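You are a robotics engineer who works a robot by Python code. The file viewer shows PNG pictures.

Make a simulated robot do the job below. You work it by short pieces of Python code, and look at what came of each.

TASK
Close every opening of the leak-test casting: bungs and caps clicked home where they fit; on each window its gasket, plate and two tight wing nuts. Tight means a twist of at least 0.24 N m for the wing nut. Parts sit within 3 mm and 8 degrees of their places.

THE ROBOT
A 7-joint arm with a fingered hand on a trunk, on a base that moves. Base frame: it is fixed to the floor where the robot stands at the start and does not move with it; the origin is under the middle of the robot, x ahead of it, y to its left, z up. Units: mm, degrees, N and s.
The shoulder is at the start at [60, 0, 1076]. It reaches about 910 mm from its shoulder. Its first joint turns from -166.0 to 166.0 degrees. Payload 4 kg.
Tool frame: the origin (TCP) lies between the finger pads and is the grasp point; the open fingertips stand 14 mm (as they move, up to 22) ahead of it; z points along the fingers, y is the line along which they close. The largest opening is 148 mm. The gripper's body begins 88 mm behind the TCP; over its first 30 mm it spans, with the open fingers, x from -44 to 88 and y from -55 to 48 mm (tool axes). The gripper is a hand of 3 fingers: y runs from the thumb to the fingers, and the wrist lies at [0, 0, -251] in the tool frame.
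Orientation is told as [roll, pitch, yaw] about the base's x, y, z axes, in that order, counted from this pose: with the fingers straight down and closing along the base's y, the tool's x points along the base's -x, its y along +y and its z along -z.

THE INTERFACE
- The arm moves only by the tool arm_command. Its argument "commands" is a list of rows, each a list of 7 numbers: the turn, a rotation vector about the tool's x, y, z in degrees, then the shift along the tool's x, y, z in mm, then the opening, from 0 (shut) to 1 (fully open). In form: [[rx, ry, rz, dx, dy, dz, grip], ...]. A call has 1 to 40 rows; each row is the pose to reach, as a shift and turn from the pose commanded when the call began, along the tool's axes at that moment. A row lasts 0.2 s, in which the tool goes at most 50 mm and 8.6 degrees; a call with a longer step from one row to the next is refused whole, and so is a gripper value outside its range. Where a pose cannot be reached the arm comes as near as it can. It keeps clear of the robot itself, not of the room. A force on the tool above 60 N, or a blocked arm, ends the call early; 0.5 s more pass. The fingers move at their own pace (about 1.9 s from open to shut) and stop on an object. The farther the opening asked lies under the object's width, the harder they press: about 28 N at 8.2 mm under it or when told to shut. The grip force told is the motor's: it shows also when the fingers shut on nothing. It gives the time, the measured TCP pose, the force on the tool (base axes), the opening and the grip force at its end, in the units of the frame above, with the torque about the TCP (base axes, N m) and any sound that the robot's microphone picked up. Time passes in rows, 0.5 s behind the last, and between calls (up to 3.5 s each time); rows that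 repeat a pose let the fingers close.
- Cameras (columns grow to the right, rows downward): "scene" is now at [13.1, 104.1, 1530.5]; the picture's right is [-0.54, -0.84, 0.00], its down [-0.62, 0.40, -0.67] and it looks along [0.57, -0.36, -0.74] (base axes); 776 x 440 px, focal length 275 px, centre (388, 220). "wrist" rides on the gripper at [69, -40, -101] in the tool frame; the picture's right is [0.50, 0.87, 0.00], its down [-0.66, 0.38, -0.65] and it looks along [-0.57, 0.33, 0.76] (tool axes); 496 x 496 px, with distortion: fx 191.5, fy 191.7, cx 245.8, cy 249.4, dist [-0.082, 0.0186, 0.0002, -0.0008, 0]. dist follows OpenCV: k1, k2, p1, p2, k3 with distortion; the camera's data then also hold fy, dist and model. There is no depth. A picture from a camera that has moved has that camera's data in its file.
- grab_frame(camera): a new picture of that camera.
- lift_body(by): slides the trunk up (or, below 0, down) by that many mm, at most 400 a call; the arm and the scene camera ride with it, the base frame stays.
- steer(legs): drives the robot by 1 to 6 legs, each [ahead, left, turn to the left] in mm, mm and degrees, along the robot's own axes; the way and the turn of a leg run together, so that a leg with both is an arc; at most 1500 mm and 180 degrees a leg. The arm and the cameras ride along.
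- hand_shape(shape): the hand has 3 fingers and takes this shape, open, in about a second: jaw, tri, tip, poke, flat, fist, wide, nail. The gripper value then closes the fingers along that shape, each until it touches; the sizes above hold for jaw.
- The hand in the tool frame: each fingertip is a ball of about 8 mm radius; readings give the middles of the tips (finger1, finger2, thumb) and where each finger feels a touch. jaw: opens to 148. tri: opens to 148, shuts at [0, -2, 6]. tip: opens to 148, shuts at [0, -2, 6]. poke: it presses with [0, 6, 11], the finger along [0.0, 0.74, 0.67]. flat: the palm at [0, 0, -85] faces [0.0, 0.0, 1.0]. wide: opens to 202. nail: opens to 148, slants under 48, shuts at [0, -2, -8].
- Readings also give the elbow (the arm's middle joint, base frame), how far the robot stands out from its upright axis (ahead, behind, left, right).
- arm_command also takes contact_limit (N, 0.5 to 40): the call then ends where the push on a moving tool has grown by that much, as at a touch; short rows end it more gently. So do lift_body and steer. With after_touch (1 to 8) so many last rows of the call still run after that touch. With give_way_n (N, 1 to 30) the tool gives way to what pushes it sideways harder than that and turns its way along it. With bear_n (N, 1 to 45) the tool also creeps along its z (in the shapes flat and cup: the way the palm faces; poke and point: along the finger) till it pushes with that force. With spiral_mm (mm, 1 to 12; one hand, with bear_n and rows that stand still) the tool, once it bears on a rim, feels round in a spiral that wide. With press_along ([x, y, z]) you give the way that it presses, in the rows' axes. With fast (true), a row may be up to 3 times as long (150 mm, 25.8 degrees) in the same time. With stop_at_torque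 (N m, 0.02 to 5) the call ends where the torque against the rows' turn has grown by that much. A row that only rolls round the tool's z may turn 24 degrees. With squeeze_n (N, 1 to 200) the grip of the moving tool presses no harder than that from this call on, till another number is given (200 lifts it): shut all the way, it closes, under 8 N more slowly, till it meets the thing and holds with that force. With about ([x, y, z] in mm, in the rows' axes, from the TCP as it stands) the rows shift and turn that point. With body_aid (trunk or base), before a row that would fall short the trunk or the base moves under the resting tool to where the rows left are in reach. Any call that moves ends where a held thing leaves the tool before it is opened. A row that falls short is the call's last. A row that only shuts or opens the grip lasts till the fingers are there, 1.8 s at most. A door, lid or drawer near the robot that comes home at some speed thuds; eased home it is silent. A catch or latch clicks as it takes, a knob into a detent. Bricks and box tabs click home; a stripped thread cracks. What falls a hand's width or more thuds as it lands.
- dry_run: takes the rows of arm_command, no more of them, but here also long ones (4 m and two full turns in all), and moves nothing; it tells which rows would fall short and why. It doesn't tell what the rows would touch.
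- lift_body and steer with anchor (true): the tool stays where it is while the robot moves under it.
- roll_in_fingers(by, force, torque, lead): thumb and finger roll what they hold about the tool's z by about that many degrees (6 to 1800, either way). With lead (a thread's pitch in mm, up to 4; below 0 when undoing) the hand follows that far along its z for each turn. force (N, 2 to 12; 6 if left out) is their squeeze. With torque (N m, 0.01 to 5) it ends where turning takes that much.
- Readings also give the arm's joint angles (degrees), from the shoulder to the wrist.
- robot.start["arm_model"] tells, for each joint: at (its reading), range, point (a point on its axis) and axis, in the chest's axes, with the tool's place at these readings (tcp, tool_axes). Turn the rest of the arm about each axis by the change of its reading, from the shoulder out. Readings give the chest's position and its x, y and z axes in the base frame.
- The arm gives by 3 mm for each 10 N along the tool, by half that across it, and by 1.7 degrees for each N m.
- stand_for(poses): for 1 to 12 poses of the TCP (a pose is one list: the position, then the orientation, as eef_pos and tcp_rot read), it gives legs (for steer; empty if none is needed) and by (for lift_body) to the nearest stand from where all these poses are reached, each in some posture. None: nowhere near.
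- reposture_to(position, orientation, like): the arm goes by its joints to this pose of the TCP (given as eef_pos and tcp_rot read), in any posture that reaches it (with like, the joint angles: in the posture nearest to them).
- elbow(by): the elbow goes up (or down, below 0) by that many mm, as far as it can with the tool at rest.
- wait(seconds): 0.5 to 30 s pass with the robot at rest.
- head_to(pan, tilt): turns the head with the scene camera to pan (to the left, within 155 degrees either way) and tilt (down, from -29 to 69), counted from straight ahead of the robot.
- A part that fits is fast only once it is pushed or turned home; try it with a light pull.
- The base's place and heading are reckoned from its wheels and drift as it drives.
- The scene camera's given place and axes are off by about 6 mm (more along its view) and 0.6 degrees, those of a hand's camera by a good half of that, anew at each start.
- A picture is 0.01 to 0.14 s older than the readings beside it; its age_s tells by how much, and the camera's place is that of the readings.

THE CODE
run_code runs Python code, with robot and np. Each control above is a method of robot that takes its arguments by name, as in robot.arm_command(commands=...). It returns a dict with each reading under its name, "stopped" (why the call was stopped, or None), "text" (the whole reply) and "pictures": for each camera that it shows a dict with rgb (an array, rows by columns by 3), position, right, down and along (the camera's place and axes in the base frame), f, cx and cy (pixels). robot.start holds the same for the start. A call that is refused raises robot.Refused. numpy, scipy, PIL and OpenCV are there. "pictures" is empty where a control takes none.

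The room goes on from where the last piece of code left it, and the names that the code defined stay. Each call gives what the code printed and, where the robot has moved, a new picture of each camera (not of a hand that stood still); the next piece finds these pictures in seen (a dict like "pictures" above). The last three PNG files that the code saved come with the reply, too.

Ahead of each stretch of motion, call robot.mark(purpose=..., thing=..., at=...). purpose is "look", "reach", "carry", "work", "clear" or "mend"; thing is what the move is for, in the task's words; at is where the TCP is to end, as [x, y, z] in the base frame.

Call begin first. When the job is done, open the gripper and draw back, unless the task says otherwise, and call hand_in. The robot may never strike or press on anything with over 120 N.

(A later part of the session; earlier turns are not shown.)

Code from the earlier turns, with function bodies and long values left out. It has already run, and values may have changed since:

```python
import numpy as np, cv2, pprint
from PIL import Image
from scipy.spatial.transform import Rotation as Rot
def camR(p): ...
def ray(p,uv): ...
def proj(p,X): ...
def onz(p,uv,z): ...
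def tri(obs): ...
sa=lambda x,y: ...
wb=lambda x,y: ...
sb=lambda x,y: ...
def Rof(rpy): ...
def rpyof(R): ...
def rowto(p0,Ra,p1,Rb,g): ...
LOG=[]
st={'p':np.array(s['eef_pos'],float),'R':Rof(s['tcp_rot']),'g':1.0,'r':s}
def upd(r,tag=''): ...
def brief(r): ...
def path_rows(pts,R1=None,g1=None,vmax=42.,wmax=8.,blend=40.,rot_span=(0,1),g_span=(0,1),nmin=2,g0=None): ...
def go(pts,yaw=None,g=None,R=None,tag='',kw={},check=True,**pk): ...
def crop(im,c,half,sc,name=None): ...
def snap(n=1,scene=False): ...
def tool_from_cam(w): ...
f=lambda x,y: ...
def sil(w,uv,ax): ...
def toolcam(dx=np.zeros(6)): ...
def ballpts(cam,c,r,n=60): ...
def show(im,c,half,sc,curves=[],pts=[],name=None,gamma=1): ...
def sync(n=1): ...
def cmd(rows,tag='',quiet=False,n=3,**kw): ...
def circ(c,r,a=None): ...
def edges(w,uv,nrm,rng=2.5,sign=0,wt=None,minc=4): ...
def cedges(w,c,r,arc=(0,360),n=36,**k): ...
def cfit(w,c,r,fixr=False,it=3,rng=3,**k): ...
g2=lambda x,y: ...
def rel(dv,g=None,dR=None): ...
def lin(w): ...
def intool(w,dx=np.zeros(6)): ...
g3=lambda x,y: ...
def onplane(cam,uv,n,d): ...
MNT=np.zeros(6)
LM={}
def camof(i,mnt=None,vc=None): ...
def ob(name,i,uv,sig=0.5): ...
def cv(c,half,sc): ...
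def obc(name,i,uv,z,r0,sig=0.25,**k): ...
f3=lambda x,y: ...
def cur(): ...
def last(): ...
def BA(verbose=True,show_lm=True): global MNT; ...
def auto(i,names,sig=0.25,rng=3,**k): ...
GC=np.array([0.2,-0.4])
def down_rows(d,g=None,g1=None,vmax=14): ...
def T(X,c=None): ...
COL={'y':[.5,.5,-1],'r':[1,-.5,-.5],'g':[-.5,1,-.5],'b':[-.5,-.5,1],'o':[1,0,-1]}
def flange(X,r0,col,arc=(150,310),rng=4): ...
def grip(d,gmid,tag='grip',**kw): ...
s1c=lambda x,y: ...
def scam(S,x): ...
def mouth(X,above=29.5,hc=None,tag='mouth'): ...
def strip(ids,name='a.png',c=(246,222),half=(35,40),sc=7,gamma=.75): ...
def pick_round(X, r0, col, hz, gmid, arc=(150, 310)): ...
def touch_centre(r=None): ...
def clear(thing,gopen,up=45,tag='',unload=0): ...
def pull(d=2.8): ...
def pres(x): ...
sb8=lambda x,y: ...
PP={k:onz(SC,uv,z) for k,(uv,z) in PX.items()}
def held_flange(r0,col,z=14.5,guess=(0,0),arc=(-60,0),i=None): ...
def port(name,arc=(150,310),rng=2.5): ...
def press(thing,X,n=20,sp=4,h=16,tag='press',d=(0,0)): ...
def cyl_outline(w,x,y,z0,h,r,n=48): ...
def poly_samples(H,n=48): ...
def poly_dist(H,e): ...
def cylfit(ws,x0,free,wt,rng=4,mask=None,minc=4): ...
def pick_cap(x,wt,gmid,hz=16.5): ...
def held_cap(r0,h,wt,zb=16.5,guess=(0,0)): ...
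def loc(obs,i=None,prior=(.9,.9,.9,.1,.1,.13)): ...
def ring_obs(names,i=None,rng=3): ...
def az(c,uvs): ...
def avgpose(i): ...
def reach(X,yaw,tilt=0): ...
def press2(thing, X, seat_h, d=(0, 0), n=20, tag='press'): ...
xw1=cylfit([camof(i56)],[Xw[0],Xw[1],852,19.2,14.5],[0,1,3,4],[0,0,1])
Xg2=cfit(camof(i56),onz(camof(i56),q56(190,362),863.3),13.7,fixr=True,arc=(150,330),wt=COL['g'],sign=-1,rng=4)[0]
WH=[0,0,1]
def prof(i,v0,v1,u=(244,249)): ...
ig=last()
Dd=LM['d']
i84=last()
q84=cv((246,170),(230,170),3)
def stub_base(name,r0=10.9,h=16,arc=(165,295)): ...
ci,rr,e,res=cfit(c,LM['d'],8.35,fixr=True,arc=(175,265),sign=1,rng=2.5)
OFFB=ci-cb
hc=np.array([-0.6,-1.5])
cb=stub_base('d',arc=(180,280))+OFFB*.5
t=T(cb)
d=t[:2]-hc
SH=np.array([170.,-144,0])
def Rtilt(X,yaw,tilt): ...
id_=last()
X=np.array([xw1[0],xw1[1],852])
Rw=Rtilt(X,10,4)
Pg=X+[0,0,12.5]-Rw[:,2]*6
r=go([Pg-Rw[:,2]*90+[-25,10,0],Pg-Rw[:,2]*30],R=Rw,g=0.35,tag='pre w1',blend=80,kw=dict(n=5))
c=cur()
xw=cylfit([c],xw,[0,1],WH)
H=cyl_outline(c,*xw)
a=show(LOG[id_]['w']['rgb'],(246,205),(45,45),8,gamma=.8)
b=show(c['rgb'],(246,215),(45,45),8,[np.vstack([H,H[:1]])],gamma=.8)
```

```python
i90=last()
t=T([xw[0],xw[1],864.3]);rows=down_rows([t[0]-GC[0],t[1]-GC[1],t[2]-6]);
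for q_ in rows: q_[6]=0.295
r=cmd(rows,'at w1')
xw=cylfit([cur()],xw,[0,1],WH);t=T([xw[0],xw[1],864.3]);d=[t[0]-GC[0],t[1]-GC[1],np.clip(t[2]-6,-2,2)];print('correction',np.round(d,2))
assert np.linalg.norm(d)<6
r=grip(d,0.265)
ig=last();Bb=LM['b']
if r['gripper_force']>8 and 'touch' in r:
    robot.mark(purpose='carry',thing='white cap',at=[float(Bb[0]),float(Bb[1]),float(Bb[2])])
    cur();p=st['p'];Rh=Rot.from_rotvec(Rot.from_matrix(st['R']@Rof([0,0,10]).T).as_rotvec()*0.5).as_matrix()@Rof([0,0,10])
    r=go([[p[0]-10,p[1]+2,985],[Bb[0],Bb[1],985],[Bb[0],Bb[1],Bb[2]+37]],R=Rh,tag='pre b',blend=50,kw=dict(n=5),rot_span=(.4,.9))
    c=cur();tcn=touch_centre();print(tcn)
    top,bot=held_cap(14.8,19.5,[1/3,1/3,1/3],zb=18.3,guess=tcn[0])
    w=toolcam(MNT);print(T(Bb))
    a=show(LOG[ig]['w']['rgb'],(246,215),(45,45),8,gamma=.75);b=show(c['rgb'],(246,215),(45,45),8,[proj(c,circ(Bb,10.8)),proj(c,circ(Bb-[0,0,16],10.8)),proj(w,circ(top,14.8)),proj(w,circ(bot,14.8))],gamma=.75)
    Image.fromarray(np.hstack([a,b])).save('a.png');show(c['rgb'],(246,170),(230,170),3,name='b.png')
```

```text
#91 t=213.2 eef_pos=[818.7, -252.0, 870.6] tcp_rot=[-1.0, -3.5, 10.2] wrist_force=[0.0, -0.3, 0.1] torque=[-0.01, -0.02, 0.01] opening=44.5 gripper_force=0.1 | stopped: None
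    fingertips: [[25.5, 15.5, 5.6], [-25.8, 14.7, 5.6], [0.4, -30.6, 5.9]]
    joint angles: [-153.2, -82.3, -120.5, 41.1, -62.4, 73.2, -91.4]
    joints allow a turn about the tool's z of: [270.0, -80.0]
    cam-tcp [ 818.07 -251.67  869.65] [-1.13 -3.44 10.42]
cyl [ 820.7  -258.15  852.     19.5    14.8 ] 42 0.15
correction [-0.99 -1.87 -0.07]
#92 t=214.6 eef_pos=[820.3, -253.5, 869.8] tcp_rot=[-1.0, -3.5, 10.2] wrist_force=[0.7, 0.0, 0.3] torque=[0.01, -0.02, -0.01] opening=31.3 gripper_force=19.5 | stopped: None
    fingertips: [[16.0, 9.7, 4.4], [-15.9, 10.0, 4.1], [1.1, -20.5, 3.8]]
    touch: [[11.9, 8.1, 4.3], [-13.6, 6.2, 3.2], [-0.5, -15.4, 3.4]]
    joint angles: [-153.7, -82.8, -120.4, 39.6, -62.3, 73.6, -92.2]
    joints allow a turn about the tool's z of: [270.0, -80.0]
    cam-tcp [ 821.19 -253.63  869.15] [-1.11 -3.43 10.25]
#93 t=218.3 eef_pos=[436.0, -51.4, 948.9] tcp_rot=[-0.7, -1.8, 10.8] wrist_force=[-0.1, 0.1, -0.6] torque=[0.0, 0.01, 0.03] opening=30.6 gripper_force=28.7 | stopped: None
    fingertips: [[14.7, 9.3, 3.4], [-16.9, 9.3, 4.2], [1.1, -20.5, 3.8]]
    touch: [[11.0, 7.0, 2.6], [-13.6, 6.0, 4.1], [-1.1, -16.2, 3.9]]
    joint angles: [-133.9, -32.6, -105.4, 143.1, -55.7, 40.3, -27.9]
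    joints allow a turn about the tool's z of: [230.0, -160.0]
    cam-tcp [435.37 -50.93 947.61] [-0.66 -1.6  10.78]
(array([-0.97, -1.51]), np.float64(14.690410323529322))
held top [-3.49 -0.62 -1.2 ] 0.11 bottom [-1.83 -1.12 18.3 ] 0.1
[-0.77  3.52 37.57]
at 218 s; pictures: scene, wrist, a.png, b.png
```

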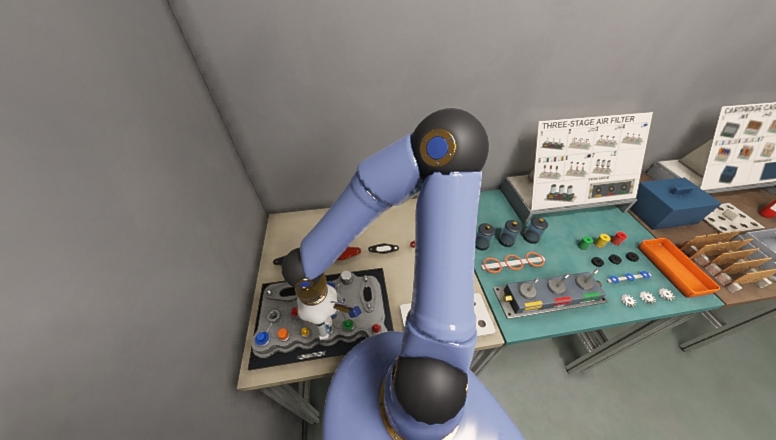

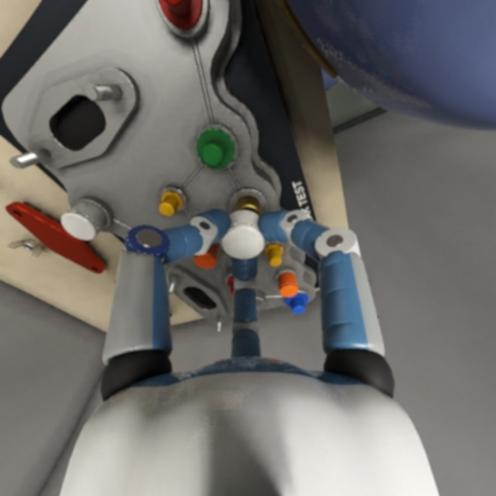

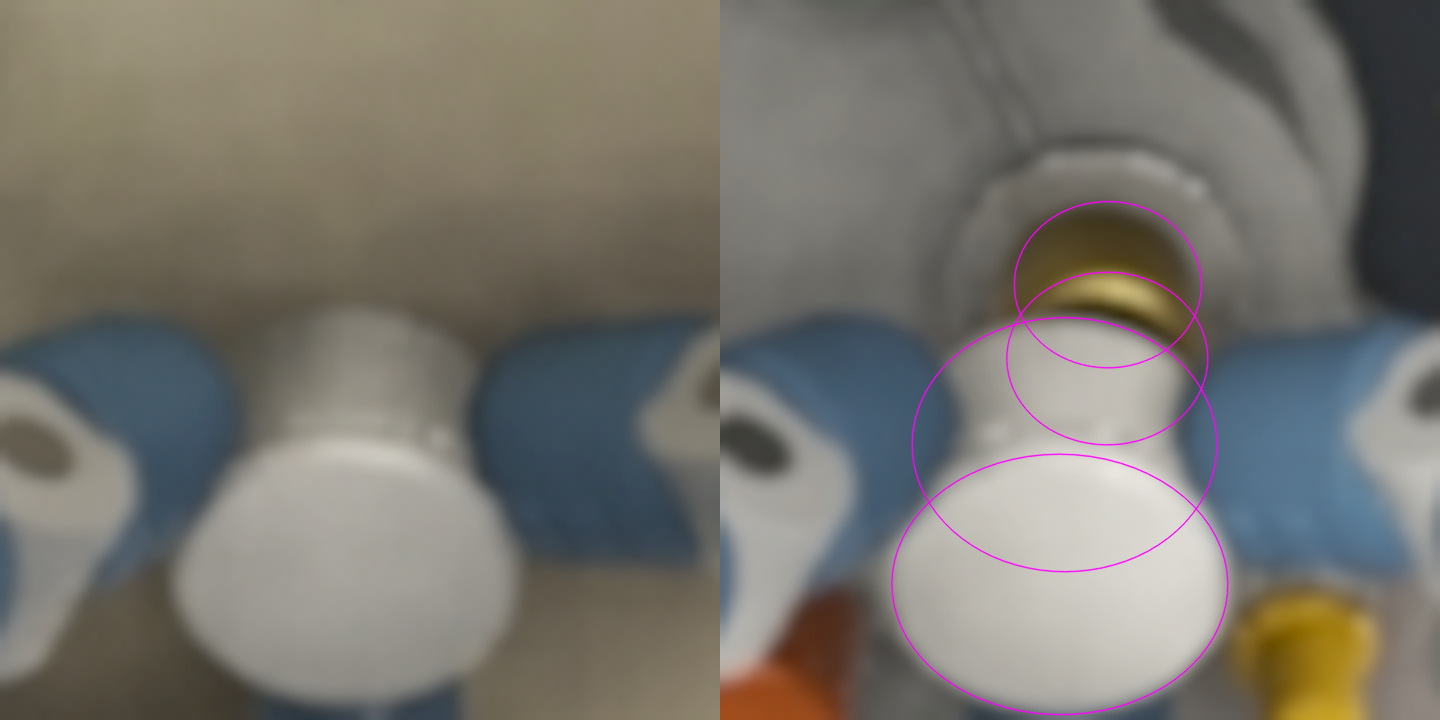

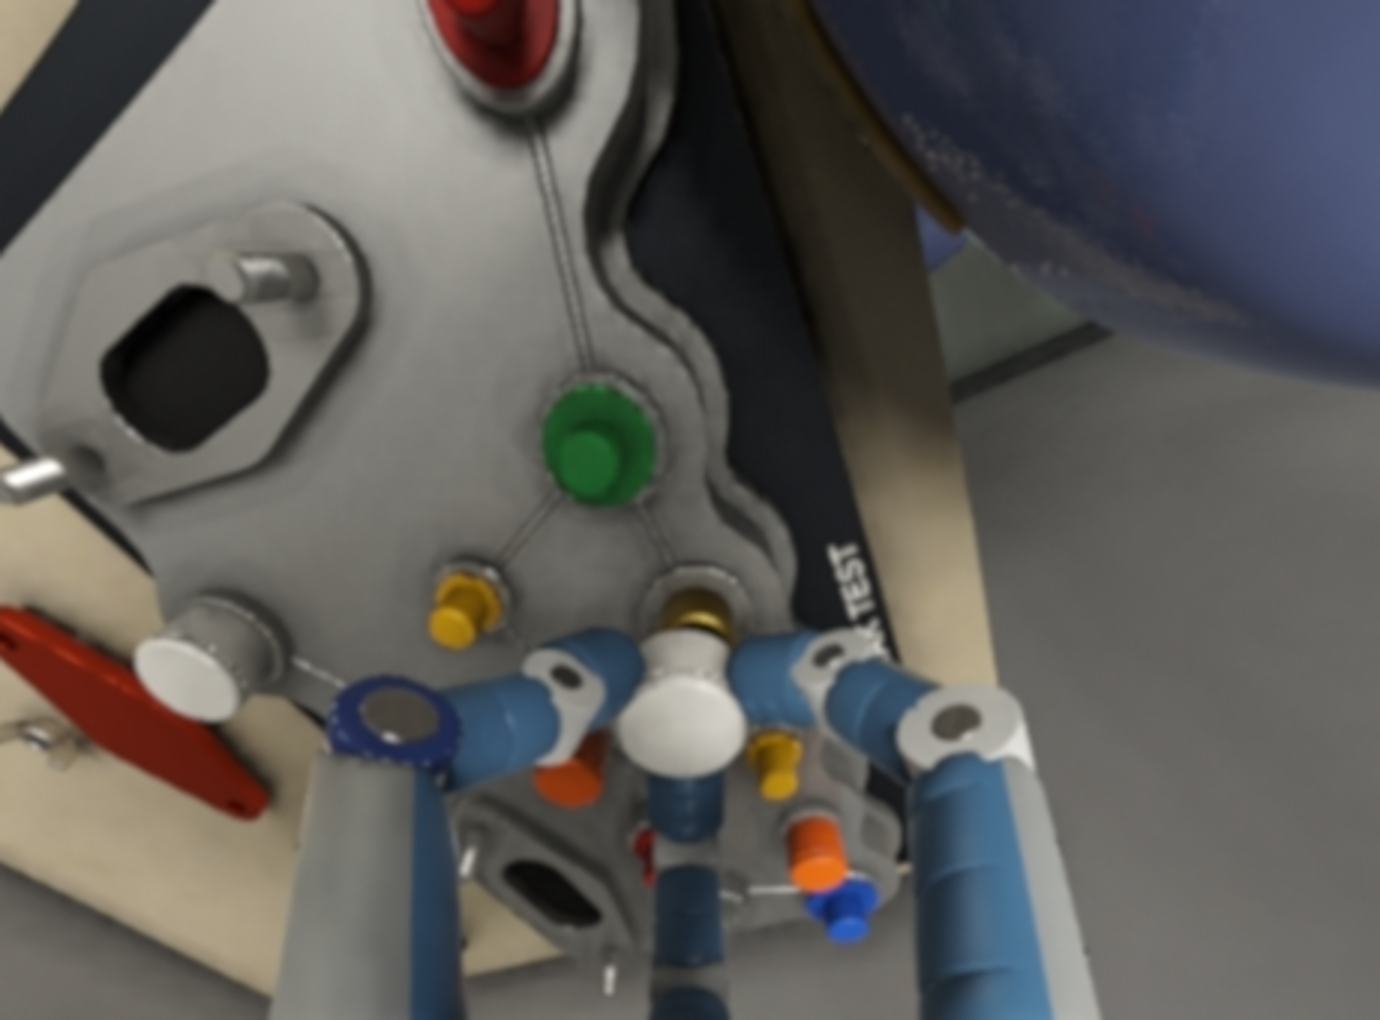

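```python
i93=last()
def green_obs():
    c=cur();cc,rr,e,res=cfit(c,LM['C']+[0,0,1.5],13.7,fixr=True,arc=(140,400),wt=COL['g'],sign=-1,rng=3);print('green at C',cc-LM['C'],len(e),round(res,2));return cc-[0,0,1.5]
gC=green_obs()
cb=stub_base('b')+OFFB*.5
Bb=(cb+LM['b']+(gC-LM['C']))/2
hc=np.array([-1.4,-1.3])
r=mouth(Bb,above=22.5,hc=hc)
gC=green_obs();cb=stub_base('b',arc=(180,280))+OFFB*.5;Bb=(cb+LM['b']+(gC-LM['C']))/2
Tb=T(Bb);zv=st['R'].T@np.array([0,0,-1.]);d=Tb[:2]-hc-zv[:2]*(Tb[2]-18);print('left over',d,Tb[2],zv)
def press3(thing,X,seat_h,d,n=20):
    robot.mark(purpose='work',thing=thing,at=[float(X[0]),float(X[1]),float(X[2]+seat_h)])
    z=T(X)[2]-seat_h;g=st['g'];k=int(np.ceil((z+1)/3));zv=st['R'].T@np.array([0,0,-1.])
    rows=[[0,0,0]+[float(x) for x in np.r_[d,0]+zv*min(3*(j+1),z+1)]+[g] for j in range(k)]
    r=cmd(rows,'slide in',contact_limit=6)
    left=T(X)[2]-seat_h;print('left to go',round(left,1));pa=[float(x) for x in zv]
    if left<5: r=cmd([[0,0,0,0,0,0,g]]*7,'press',bear_n=n,press_along=pa)
    else: r=cmd([[0,0,0,0,0,0,g]]*10,'press',bear_n=n,spiral_mm=4,press_along=pa)
    return r
r=press3('white cap',Bb,2.0,d)
if 'snap' in r['text'] : r=pull(8.7 if 'sank' not in r['text'] else 2.6)
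strip(range(last()-3,last()+1),sc=5)
```

```text
green at C [ 1.11 -0.96  1.5 ] 36 0.17
stub base [2.37 0.32 0.  ] 34 0.27
shift [-0.79  4.12 15.12]
#94 t=219.3 eef_pos=[436.2, -45.8, 931.7] tcp_rot=[-0.7, -1.8, 10.8] wrist_force=[-0.2, -0.4, -0.4] torque=[0.01, -0.01, 0.05] opening=30.6 gripper_force=28.4 | stopped: None
    fingertips: [[14.7, 9.3, 3.4], [-16.9, 9.3, 4.2], [1.1, -20.5, 3.8]]
    touch: [[10.6, 8.0, 3.1], [-13.6, 5.8, 4.8], [-1.1, -16.2, 4.3]]
    joint angles: [-139.4, -34.1, -110.7, 142.9, -60.0, 38.5, -23.6]
    joints allow a turn about the tool's z of: [220.0, -160.0]
    cam-tcp [437.08 -45.77 932.03] [-0.53 -1.78 10.84]
green at C [ 1.22 -0.89  1.5 ] 36 0.24
stub base [ 1.96 -0.06  0.  ] 36 0.15
left over [ 0.77 -1.36] 21.240505534867847 [0.03 0.01 1.  ]
#95 t=221.1 eef_pos=[435.1, -47.6, 912.5] tcp_rot=[-0.7, -1.9, 10.8] wrist_force=[1.9, 0.2, 5.1] torque=[-0.02, -0.02, 0.0] opening=30.6 gripper_force=28.2 | stopped: None
    fingertips: [[14.7, 9.3, 3.4], [-16.9, 9.3, 4.2], [1.1, -20.5, 3.8]]
    touch: [[10.8, 7.8, 3.3], [-14.2, 5.8, 3.9], [-1.1, -15.8, 4.3]]
    joint angles: [-144.3, -35.2, -117.1, 143.7, -65.4, 35.4, -19.2]
    joints allow a turn about the tool's z of: [210.0, -160.0]
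    cam-tcp [435.01 -45.52 913.58] [-0.54 -1.83 10.8 ]
left to go 0.5
#96 t=222.7 eef_pos=[433.9, -47.6, 910.9] tcp_rot=[-0.7, -1.9, 10.9] wrist_force=[1.6, -1.0, 19.3] torque=[-0.02, -0.05, -0.03] opening=31.6 gripper_force=27.7 | stopped: None
    mean force: [1.52, -0.63, 16.31]
    fingertips: [[14.7, 9.3, 3.4], [-16.3, 9.6, 4.2], [1.1, -20.5, 3.8]]
    touch: [[10.3, 7.2, 3.7], [-14.1, 7.4, 3.4], [-0.3, -16.1, 4.7]]
    joint angles: [-145.0, -35.4, -117.9, 143.6, -66.4, 35.2, -18.3]
    joints allow a turn about the tool's z of: [200.0, -160.0]
    heard: snap
    cam-tcp [435.22 -45.65 910.96] [-0.69 -1.97 10.78]
#97 t=223.6 eef_pos=[435.1, -46.8, 913.6] tcp_rot=[-0.6, -1.7, 10.8] wrist_force=[1.0, -2.1, -4.1] torque=[-0.03, -0.01, 0.03] opening=30.9 gripper_force=27.8 | stopped: None
    mean force: [0.47, -0.46, -3.77]
    fingertips: [[14.7, 9.3, 3.4], [-17.3, 9.4, 4.3], [1.1, -20.5, 3.8]]
    touch: [[11.2, 7.4, 2.5], [-14.1, 6.9, 4.1], [-1.4, -15.7, 2.9]]
    joint angles: [-144.2, -35.4, -117.1, 143.6, -65.5, 35.6, -19.1]
    joints allow a turn about the tool's z of: [210.0, -160.0]
    cam-tcp [435.47 -47.11 912.45] [-0.65 -1.7  10.74]
at 224 s; pictures: scene, wrist, a.png
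```

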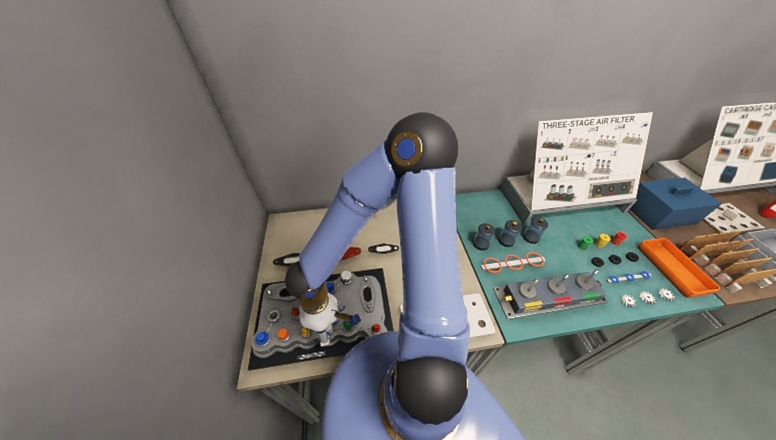

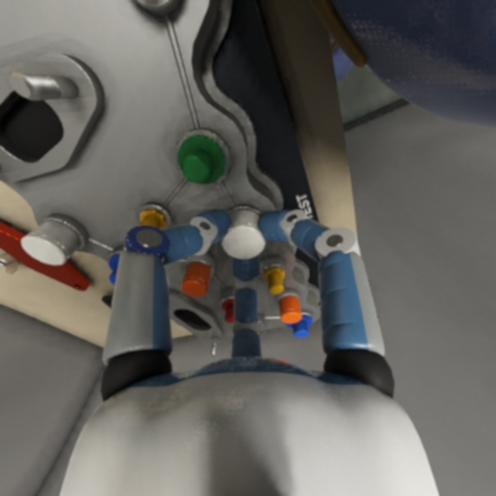

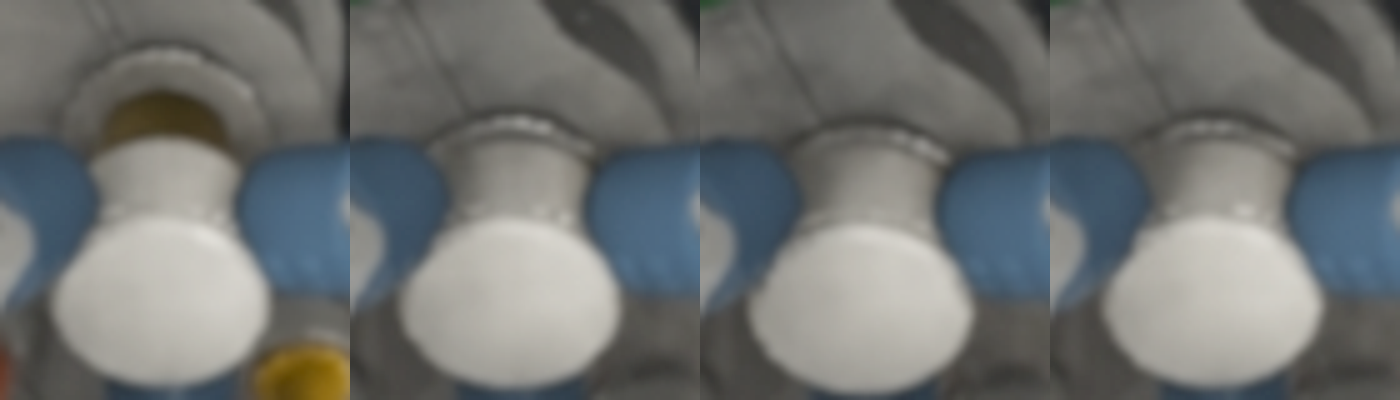

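```python
r=clear('white cap',0.31,45,'b');ib=last()
w=camof(i90);X=cfit(w,Xg2,13.7,fixr=True,arc=(140,330),wt=COL['g'],sign=-1,rng=4)[0];print(X)
Rg=Rtilt(X,10,6.5);Pg=X+[0,0,10]-Rg[:,2]*6
robot.mark(purpose='reach',thing='green bung',at=[float(x) for x in Pg])
cur();p=st['p']
r=go([[p[0]+90,p[1]-50,975],Pg-Rg[:,2]*90+[-25,8,0],Pg-Rg[:,2]*30],R=Rg,g=0.3,tag='pre g2',blend=80,kw=dict(n=5),rot_span=(.2,.9))
c=cur();print(r['chest position'])
X=flange(X,13.7,'g')
a=show(LOG[ib]['w']['rgb'],(246,205),(45,45),8,gamma=.8);b=show(c['rgb'],(246,215),(45,45),8,[proj(c,circ(X,13.7))],gamma=.8)
Image.fromarray(np.hstack([a,b])).save('a.png')
show(c['rgb'],(246,170),(250,170),3,name='b.png')
```

```text
#98 t=225.9 eef_pos=[433.8, -49.7, 960.1] tcp_rot=[-0.6, -1.8, 10.8] wrist_force=[-0.3, -0.1, 0.4] torque=[0.01, -0.04, -0.01] opening=45.5 gripper_force=0.1 | stopped: None
    fingertips: [[25.7, 14.6, 6.0], [-26.6, 15.1, 6.2], [0.8, -29.6, 6.3]]
    joint angles: [-131.4, -31.0, -101.9, 142.8, -52.3, 41.2, -30.2]
    joints allow a turn about the tool's z of: [230.0, -160.0]
    cam-tcp [435.51 -48.32 959.66] [-0.65 -1.87 10.69]
[ 818.34 -320.82  863.3 ]
#99 t=229.8 eef_pos=[814.6, -315.0, 908.8] tcp_rot=[-2.8, -5.8, 10.3] wrist_force=[0.5, 1.1, 0.7] torque=[0.01, -0.02, -0.02] opening=45.5 gripper_force=0.1 | stopped: None
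    fingertips: [[25.7, 14.6, 6.0], [-26.6, 15.1, 6.2], [0.8, -29.6, 6.3]]
    joint angles: [-146.9, -78.1, -120.8, 43.7, -61.2, 72.7, -95.7]
    joints allow a turn about the tool's z of: [270.0, -80.0]
    cam-tcp [ 813.52 -314.46  906.94] [-2.75 -5.61 10.23]
[109.8, -143.1, 1151.8]
flange [ 818.5 -320.7  863.3] 36 0.2 tool [ 0.84 -0.33 44.77]
at 230 s; pictures: scene, wrist, a.png, b.png
```

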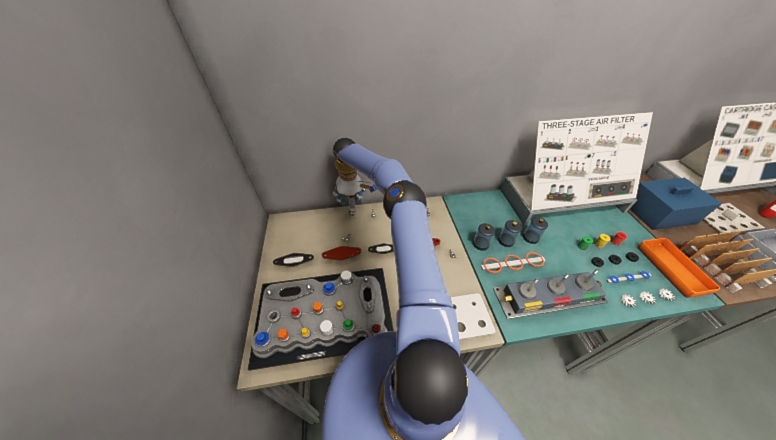

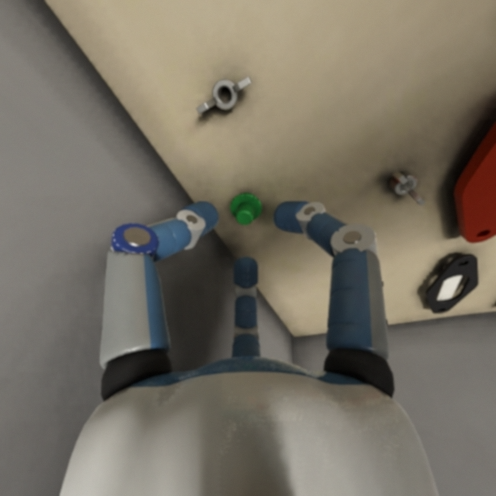

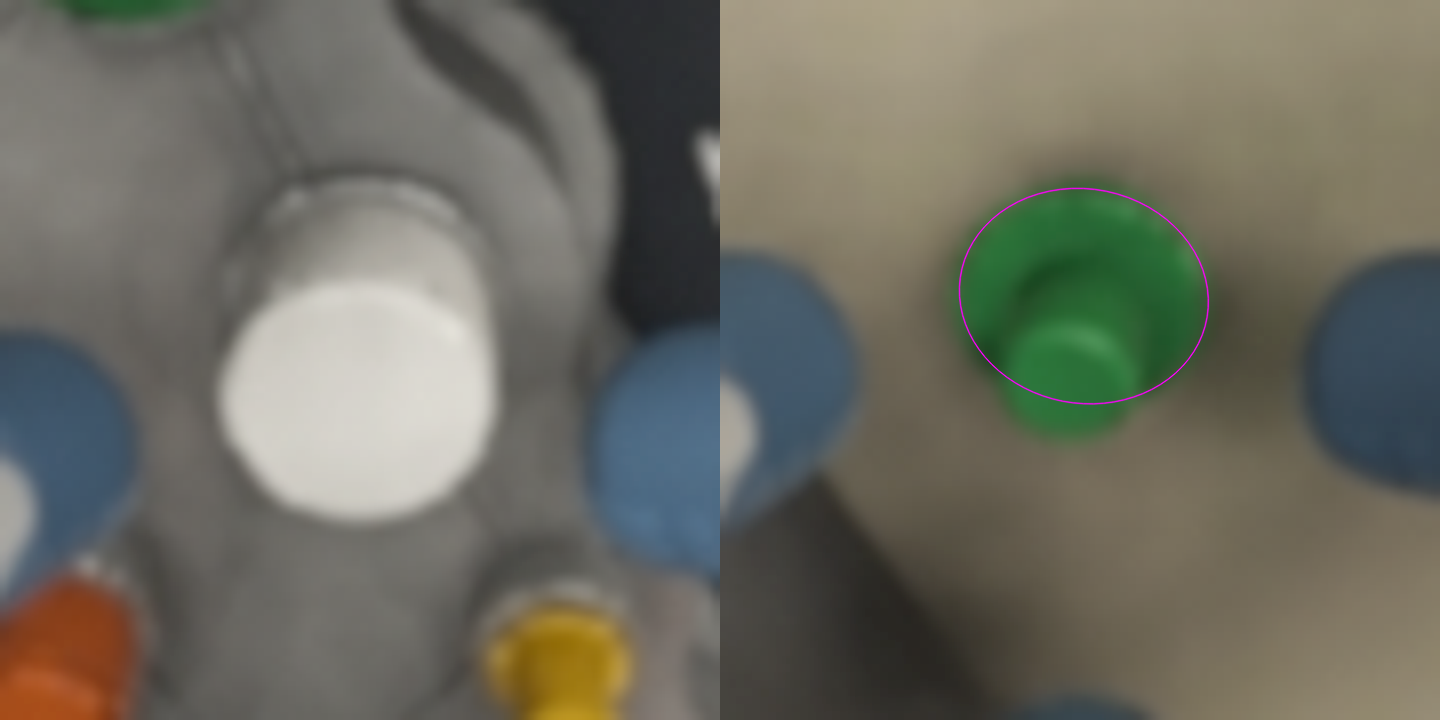

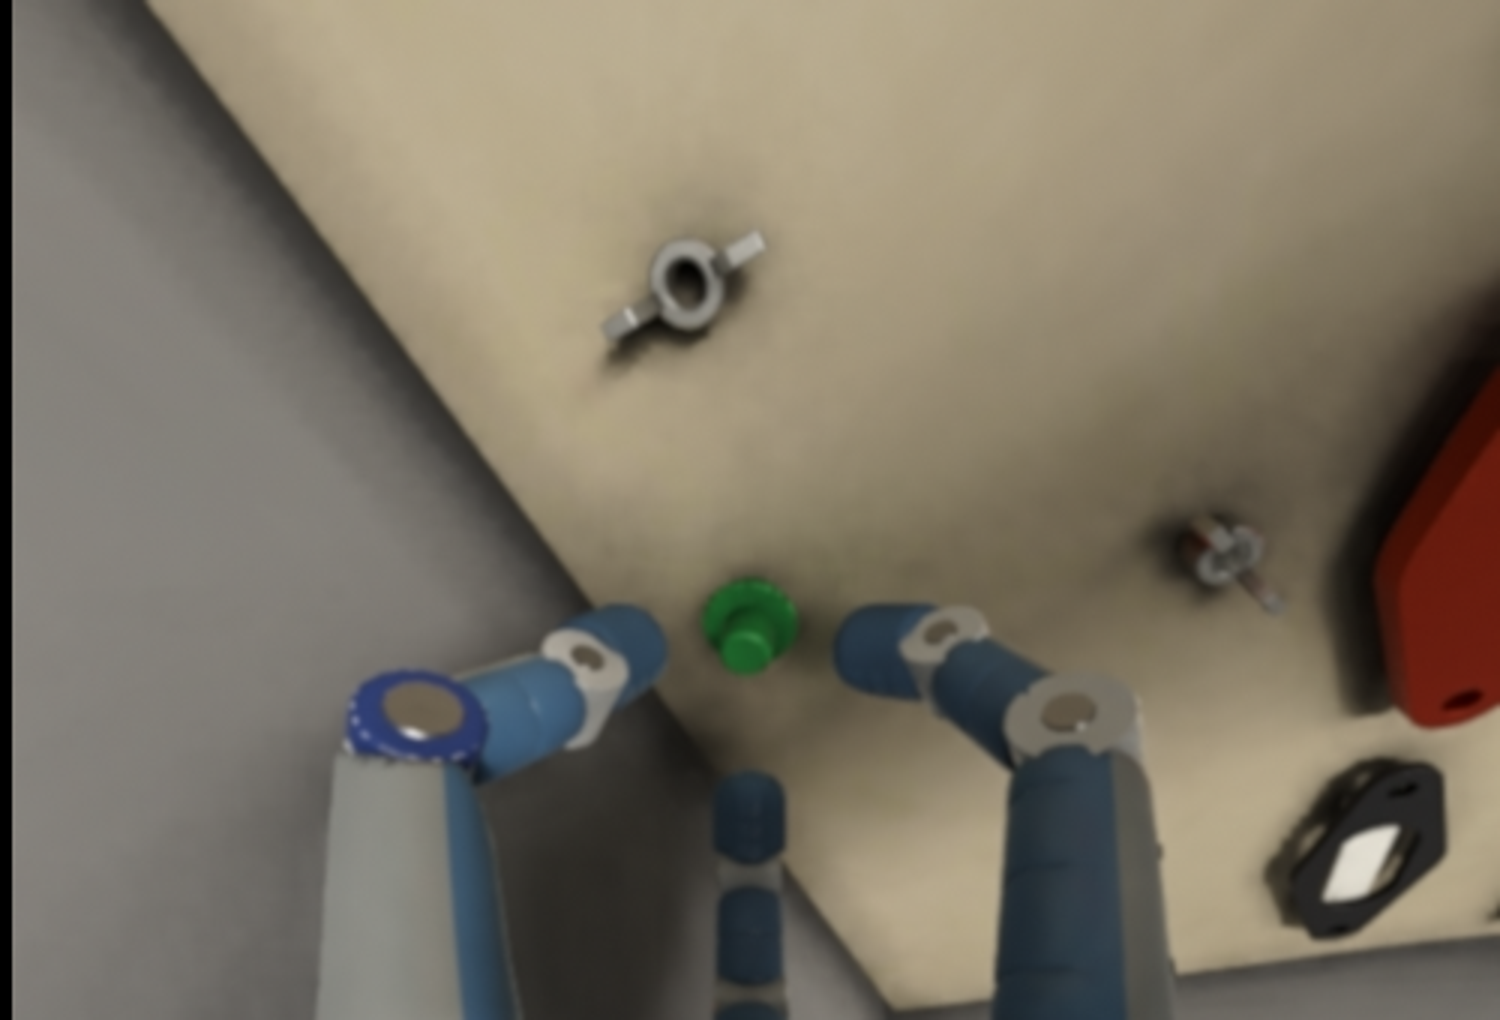

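```python
i99=last()
t=T(X+[0,0,9.7]);r=cmd(down_rows([t[0]-GC[0],t[1]-GC[1],t[2]-6]),'at g2')
X=flange(X,13.7,'g');t=T(X+[0,0,9.7]);d=[t[0]-GC[0],t[1]-GC[1],np.clip(t[2]-6,-2.5,2.5)];print('correction',np.round(d,2))
assert np.linalg.norm(d)<6
r=grip(d,0.22)
ig=last();E_=LM['E']
if r['gripper_force']>8 and 'touch' in r:
    robot.mark(purpose='carry',thing='green bung',at=[float(E_[0]),float(E_[1]),float(E_[2]+17)])
    cur();p=st['p'];Rh=Rot.from_rotvec(Rot.from_matrix(st['R']@Rof([0,0,10]).T).as_rotvec()*0.7).as_matrix()@Rof([0,0,10]);o_=-Rh[:,2]*28*[1,1,0]
    r=go([[p[0]-14,p[1]+4,985],E_*[1,1,0]+o_+[0,0,985],E_+o_+[0,0,47]],R=Rh,tag='pre E',blend=50,kw=dict(n=5),rot_span=(.4,.9))
    c=cur();tcn=touch_centre();print(tcn)
    hf=held_flange(13.7,'g',z=15.7,guess=tcn[0]);w=dict(toolcam(MNT),rgb=c['rgb'])
    kt=cfit(w,[*tcn[0],0.5],7.2,fixr=True,arc=(90,210),wt=COL['g'],sign=-1,rng=3,n=16)[0];print('knob top',kt)
    w41=dict(toolcam(MNT),rgb=LOG[41]['w']['rgb']);print('earlier green',cfit(w41,[0.8,-1.6,-0.5],7.2,fixr=True,arc=(90,210),wt=COL['g'],sign=-1,rng=3,n=16)[0],held_flange(13.7,'g',z=14.7,guess=(.8,-1),i=41))
    a=show(LOG[ig]['w']['rgb'],(246,215),(45,45),8,gamma=.75);b=show(c['rgb'],(246,215),(45,45),8,[proj(c,circ(E_,10.7)),proj(w,circ(hf,13.7)),proj(w,circ(kt,7.2))],gamma=.75)
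    Image.fromarray(np.hstack([a,b])).save('a.png');show(c['rgb'],(246,170),(230,170),3,name='b.png')
```

```text
#100 t=230.9 eef_pos=[816.4, -316.3, 881.2] tcp_rot=[-2.7, -5.8, 10.3] wrist_force=[-0.2, -1.4, -0.3] torque=[-0.01, -0.03, 0.0] opening=45.5 gripper_force=0.1 | stopped: None
    fingertips: [[25.7, 14.6, 6.0], [-26.6, 15.1, 6.2], [0.8, -29.6, 6.3]]
    joint angles: [-147.9, -81.1, -121.4, 41.7, -62.1, 70.9, -96.3]
    joints allow a turn about the tool's z of: [270.0, -70.0]
    cam-tcp [ 816.45 -314.25  877.08] [-2.8  -5.59 10.31]
flange [ 818.26 -321.37  863.3 ] 36 0.23 tool [ 0.54 -1.39 15.95]
correction [-0.62 -1.45  0.31]
#101 t=232.9 eef_pos=[817.6, -317.4, 880.4] tcp_rot=[-2.8, -5.8, 10.3] wrist_force=[-0.4, 0.5, 0.4] torque=[0.03, 0.0, 0.0] opening=11.5 gripper_force=19.7 | stopped: None
    fingertips: [[11.9, 6.9, 5.3], [-10.9, 6.1, 4.7], [0.4, -10.7, 4.7]]
    touch: [[6.4, 5.3, 6.0], [-7.5, 4.3, 4.4], [1.1, -4.8, 5.1]]
    joint angles: [-148.3, -81.5, -121.3, 40.4, -62.1, 71.2, -96.9]
    joints allow a turn about the tool's z of: [270.0, -70.0]
    cam-tcp [ 816.56 -317.37  878.86] [-2.86 -5.68 10.37]
#102 t=236.8 eef_pos=[540.9, 60.4, 947.9] tcp_rot=[-1.9, -4.2, 10.4] wrist_force=[0.5, 0.6, 0.5] torque=[-0.01, 0.0, -0.03] opening=11.6 gripper_force=19.9 | stopped: None
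    fingertips: [[10.9, 5.9, 4.8], [-10.9, 5.1, 5.1], [0.2, -9.0, 4.3]]
    touch: [[7.2, 5.4, 5.1], [-6.9, 5.3, 4.4], [0.3, -5.5, 5.6]]
    joint angles: [-161.3, -47.5, -115.1, 115.8, -60.4, 54.9, -21.5]
    joints allow a turn about the tool's z of: [190.0, -160.0]
    cam-tcp [540.85  62.02 947.88] [-1.96 -4.1  10.44]
(array([0.17, 2.21]), np.float64(7.715881408499913))
held flange [-0.1   2.46 15.7 ] 14 0.07
knob top [-1.54  3.01  0.5 ]
held flange [ 0.84 -0.88 14.7 ] 16 0.1
earlier green [-0.43 -1.01 -0.5 ] [ 0.84 -0.88 14.7 ]
at 237 s; pictures: scene, wrist, a.png, b.png
```

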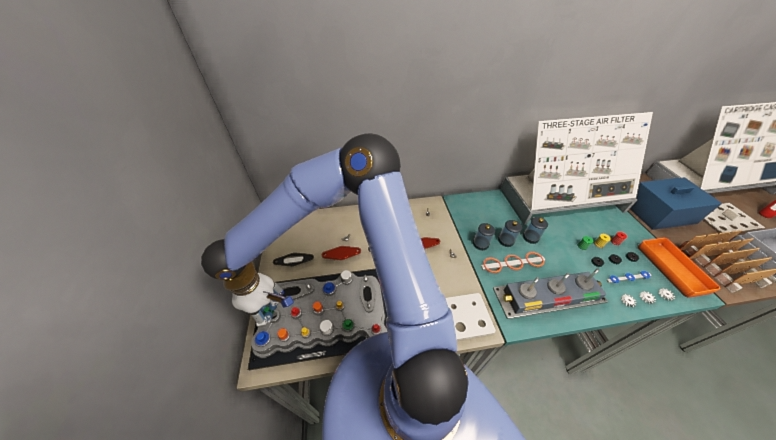

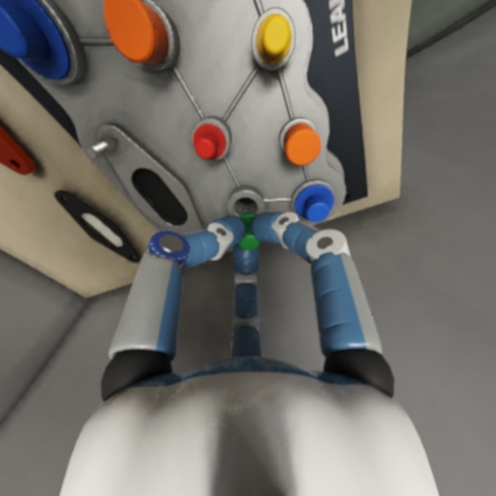

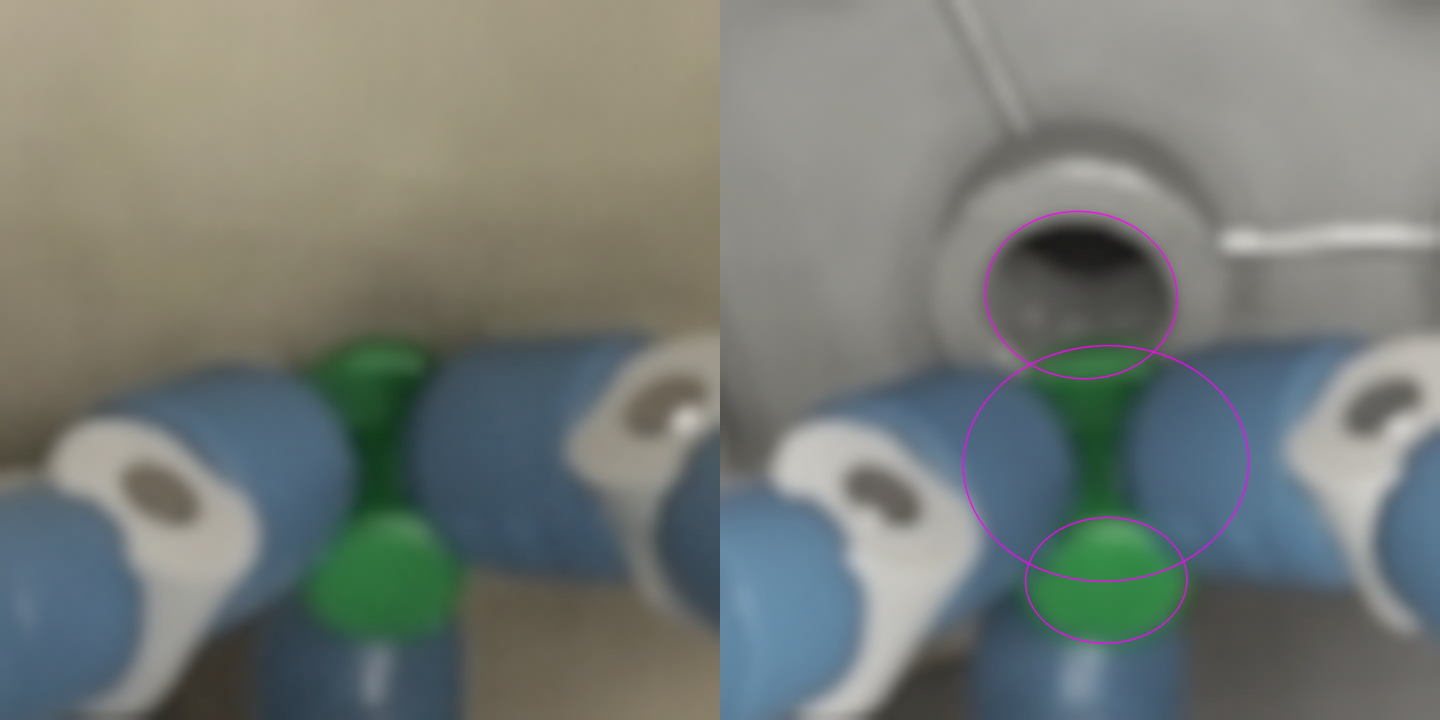

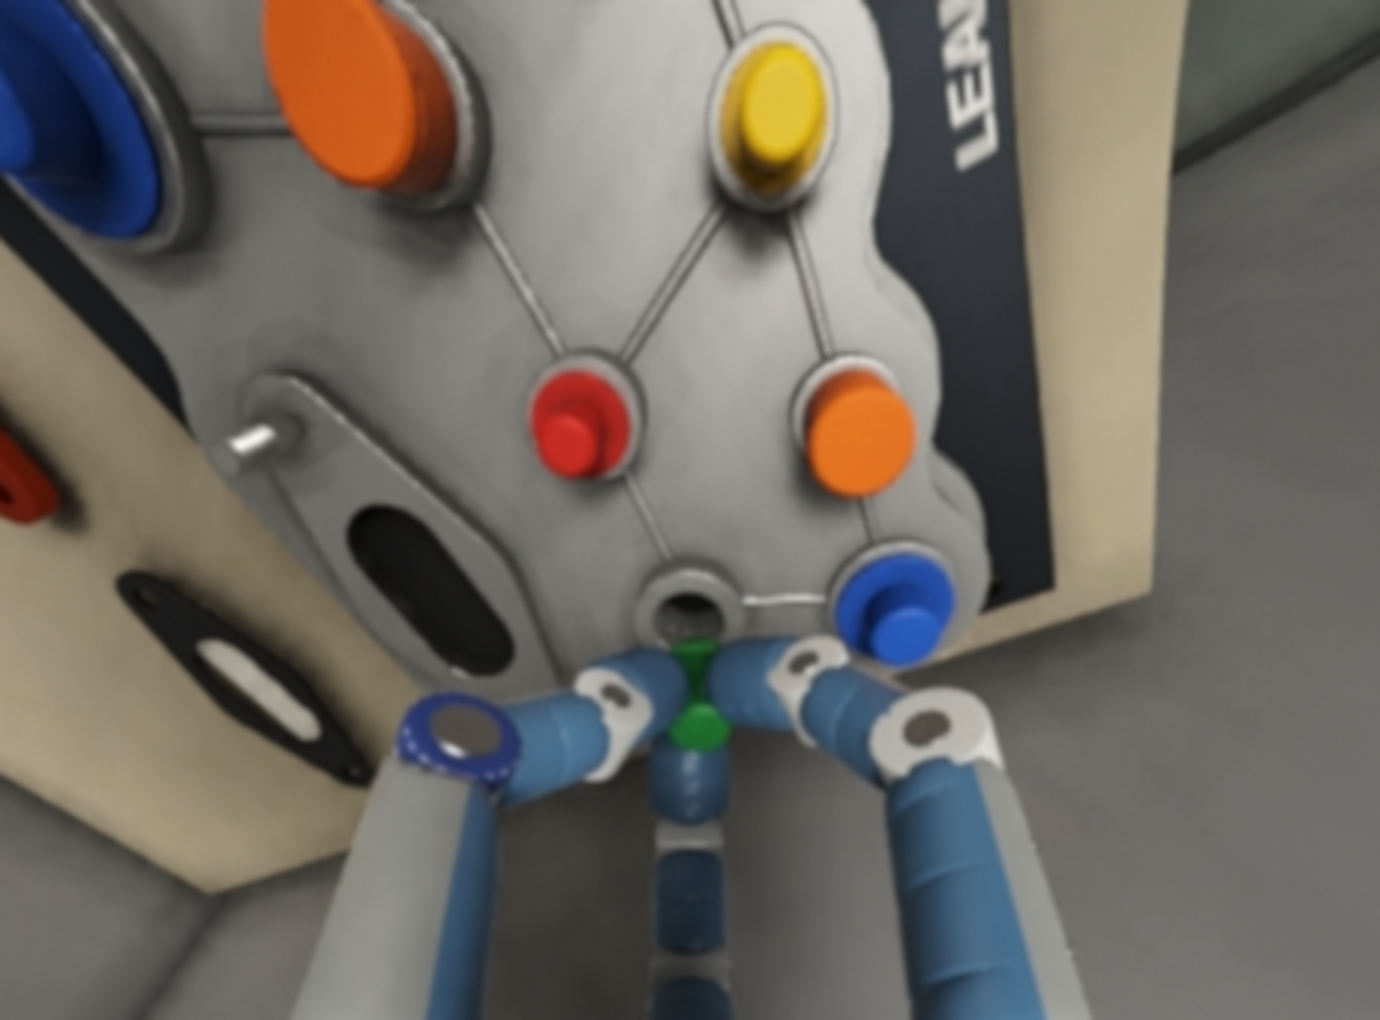

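```python
i102=last();q102=cv((246,170),(230,170),3)
Ep=port('E',arc=(150,305),rng=3)
ob('E',i102,proj(cur(),Ep)[0],.35);ob('s2',i102,q102(228,457),.5);ob('mc3',i102,q102(1055,586),.5)
hc=np.array([0.0,2.2]);Rv=Rof([0,0,10])
r=go([Ep-Rv@np.r_[hc,0]+[0,0,33]],R=Rv,tag='mouth E',vmax=8,wmax=2.5)
E2=port('E',arc=(175,290));t=T(E2);hf=held_flange(13.7,'g',z=15.7,guess=hc);d=t[:2]-(hc+hf[:2])/2;print('left over',d,t[2])
r=press('green bung',E2,d=d if np.linalg.norm(d)>0.7 else (0,0),h=17)
if 'snap' in r['text']: r=pull(2.6)
strip(range(last()-2,last()+1))
```

```text
port E [547.57  57.51 900.71] [ 0.51 -0.01  0.  ] 36 0.09
#103 t=237.5 eef_pos=[548.4, 54.8, 933.3] tcp_rot=[0.1, -0.1, 10.1] wrist_force=[-0.6, -0.3, -0.5] torque=[-0.02, 0.02, 0.02] opening=11.6 gripper_force=19.7 | stopped: None
    fingertips: [[10.9, 5.9, 4.8], [-10.9, 5.1, 5.1], [0.2, -9.0, 4.3]]
    touch: [[7.6, 5.6, 5.1], [-7.7, 4.7, 4.7], [0.3, -5.2, 4.9]]
    joint angles: [-160.2, -52.0, -115.6, 112.2, -58.1, 56.6, -26.4]
    joints allow a turn about the tool's z of: [200.0, -150.0]
    cam-tcp [548.3   56.65 932.49] [ 0.07 -0.03 10.04]
port E [548.23  56.55 900.71] [ 1.17 -0.96  0.  ] 36 0.06
held flange [ 0.7   2.77 15.7 ] 15 0.12
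left over [1.54 1.44] 32.188922957518194
#104 t=241.7 eef_pos=[545.5, 56.1, 918.5] tcp_rot=[0.1, -0.1, 10.1] wrist_force=[-0.4, -2.1, 1.9] torque=[-0.02, 0.02, 0.04] opening=11.9 gripper_force=28.5 | stopped: stopped in row 10: it sank and bears again, or is held from two sides; the commanded pose is now the measured one
    mean force: [-0.33, -1.76, 6.45]
    fingertips: [[10.6, 6.6, 4.3], [-10.3, 6.1, 3.8], [0.1, -8.2, 3.7]]
    touch: [[6.8, 5.3, 4.6], [-7.1, 5.1, 5.2], [0.8, -5.3, 5.3]]
    joint angles: [-161.2, -53.3, -117.2, 112.9, -60.2, 55.1, -24.8]
    joints allow a turn about the tool's z of: [200.0, -150.0]
    the tool went since the first touch: [-0.2, -0.2, -7.1]
    heard: snap
    stopped in row 10: it sank and bears again, or is held from two sides; the commanded pose is now the measured one
    cam-tcp [545.43  55.94 918.21] [ 0.15 -0.08  9.97]
#105 t=242.6 eef_pos=[545.6, 56.2, 918.4] tcp_rot=[0.2, -0.1, 10.1] wrist_force=[-0.7, -0.1, -2.7] torque=[0.04, -0.01, -0.02] opening=12.5 gripper_force=27.7 | stopped: None
    mean force: [-1.05, -0.54, -2.82]
    fingertips: [[10.6, 6.6, 4.3], [-10.3, 6.1, 3.8], [0.1, -8.2, 3.7]]
    touch: [[7.3, 5.1, 4.8], [-7.1, 4.9, 5.2], [0.2, -4.6, 4.5]]
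    joint angles: [-159.7, -55.7, -114.5, 113.0, -62.9, 57.4, -23.1]
    joints allow a turn about the tool's z of: [200.0, -150.0]
    cam-tcp [545.43  56.   918.14] [ 0.19 -0.09  9.97]
at 243 s; pictures: scene, wrist, a.png
```

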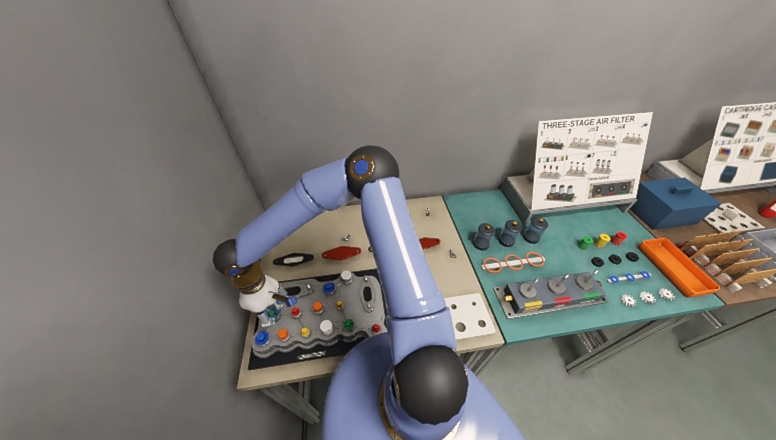

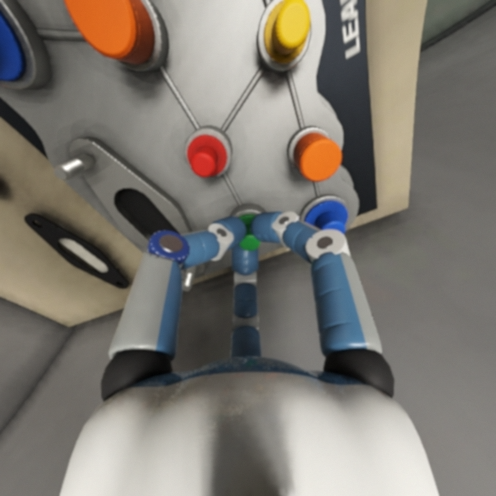

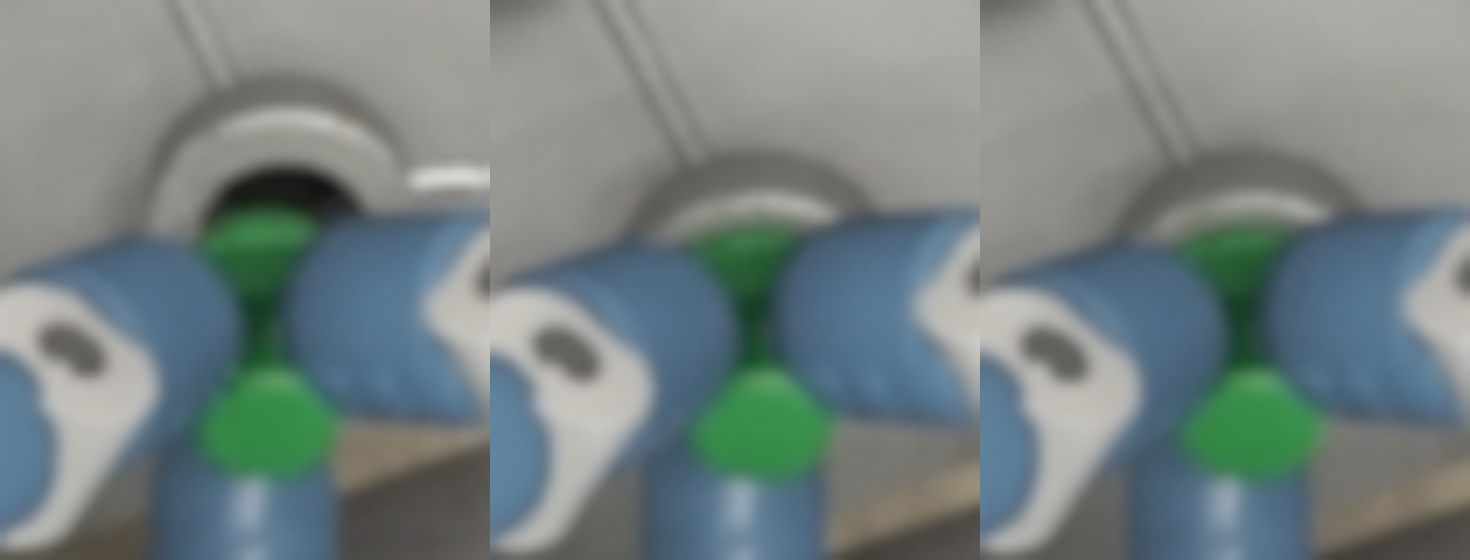

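```python
r=clear('green bung',0.3,50,'E');iE=last()
def tile(X,ids,half=(60,60),sc=4,gamma=.6,name='a.png',ncol=3,curves=None):
    ims=[]
    for i in ids:
        w=camof(i);uv=proj(w,X)[0];I=show(w['rgb'],uv,half,sc,[] if curves is None else curves(w),gamma=gamma).copy();cv2.putText(I,str(i),(5,20),0,.7,(0,255,255),2);ims.append(I)
    while len(ims)%ncol: ims.append(ims[0]*0)
    Image.fromarray(np.vstack([np.hstack(ims[k:k+ncol]) for k in range(0,len(ims),ncol)])).save(name)
tile(PP['gaskS']+[3,-3,0],[64,65,81,82,84,89],half=(60,75),name='a.png')
tile(PP['gaskL']+[3,-3,0],[90,99,102,105,iE,49],half=(60,60),name='b.png')
show(LOG[iE]['w']['rgb'],(190,220),(170,120),4,name='c.png',gamma=.8)
```

```text
#106 t=244.7 eef_pos=[543.4, 58.9, 969.6] tcp_rot=[0.2, -0.2, 10.1] wrist_force=[0.3, -0.6, 0.2] torque=[0.0, 0.03, 0.01] opening=45.8 gripper_force=0.1 | stopped: None
    fingertips: [[26.3, 14.6, 5.8], [-26.1, 15.0, 6.6], [-0.1, -30.0, 6.5]]
    joint angles: [-156.9, -51.5, -108.3, 111.9, -56.9, 62.3, -26.1]
    joints allow a turn about the tool's z of: [200.0, -150.0]
    cam-tcp [544.13  61.76 968.98] [ 0.08 -0.1   9.91]
at 245 s; pictures: scene, wrist, a.png, b.png, c.png
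```

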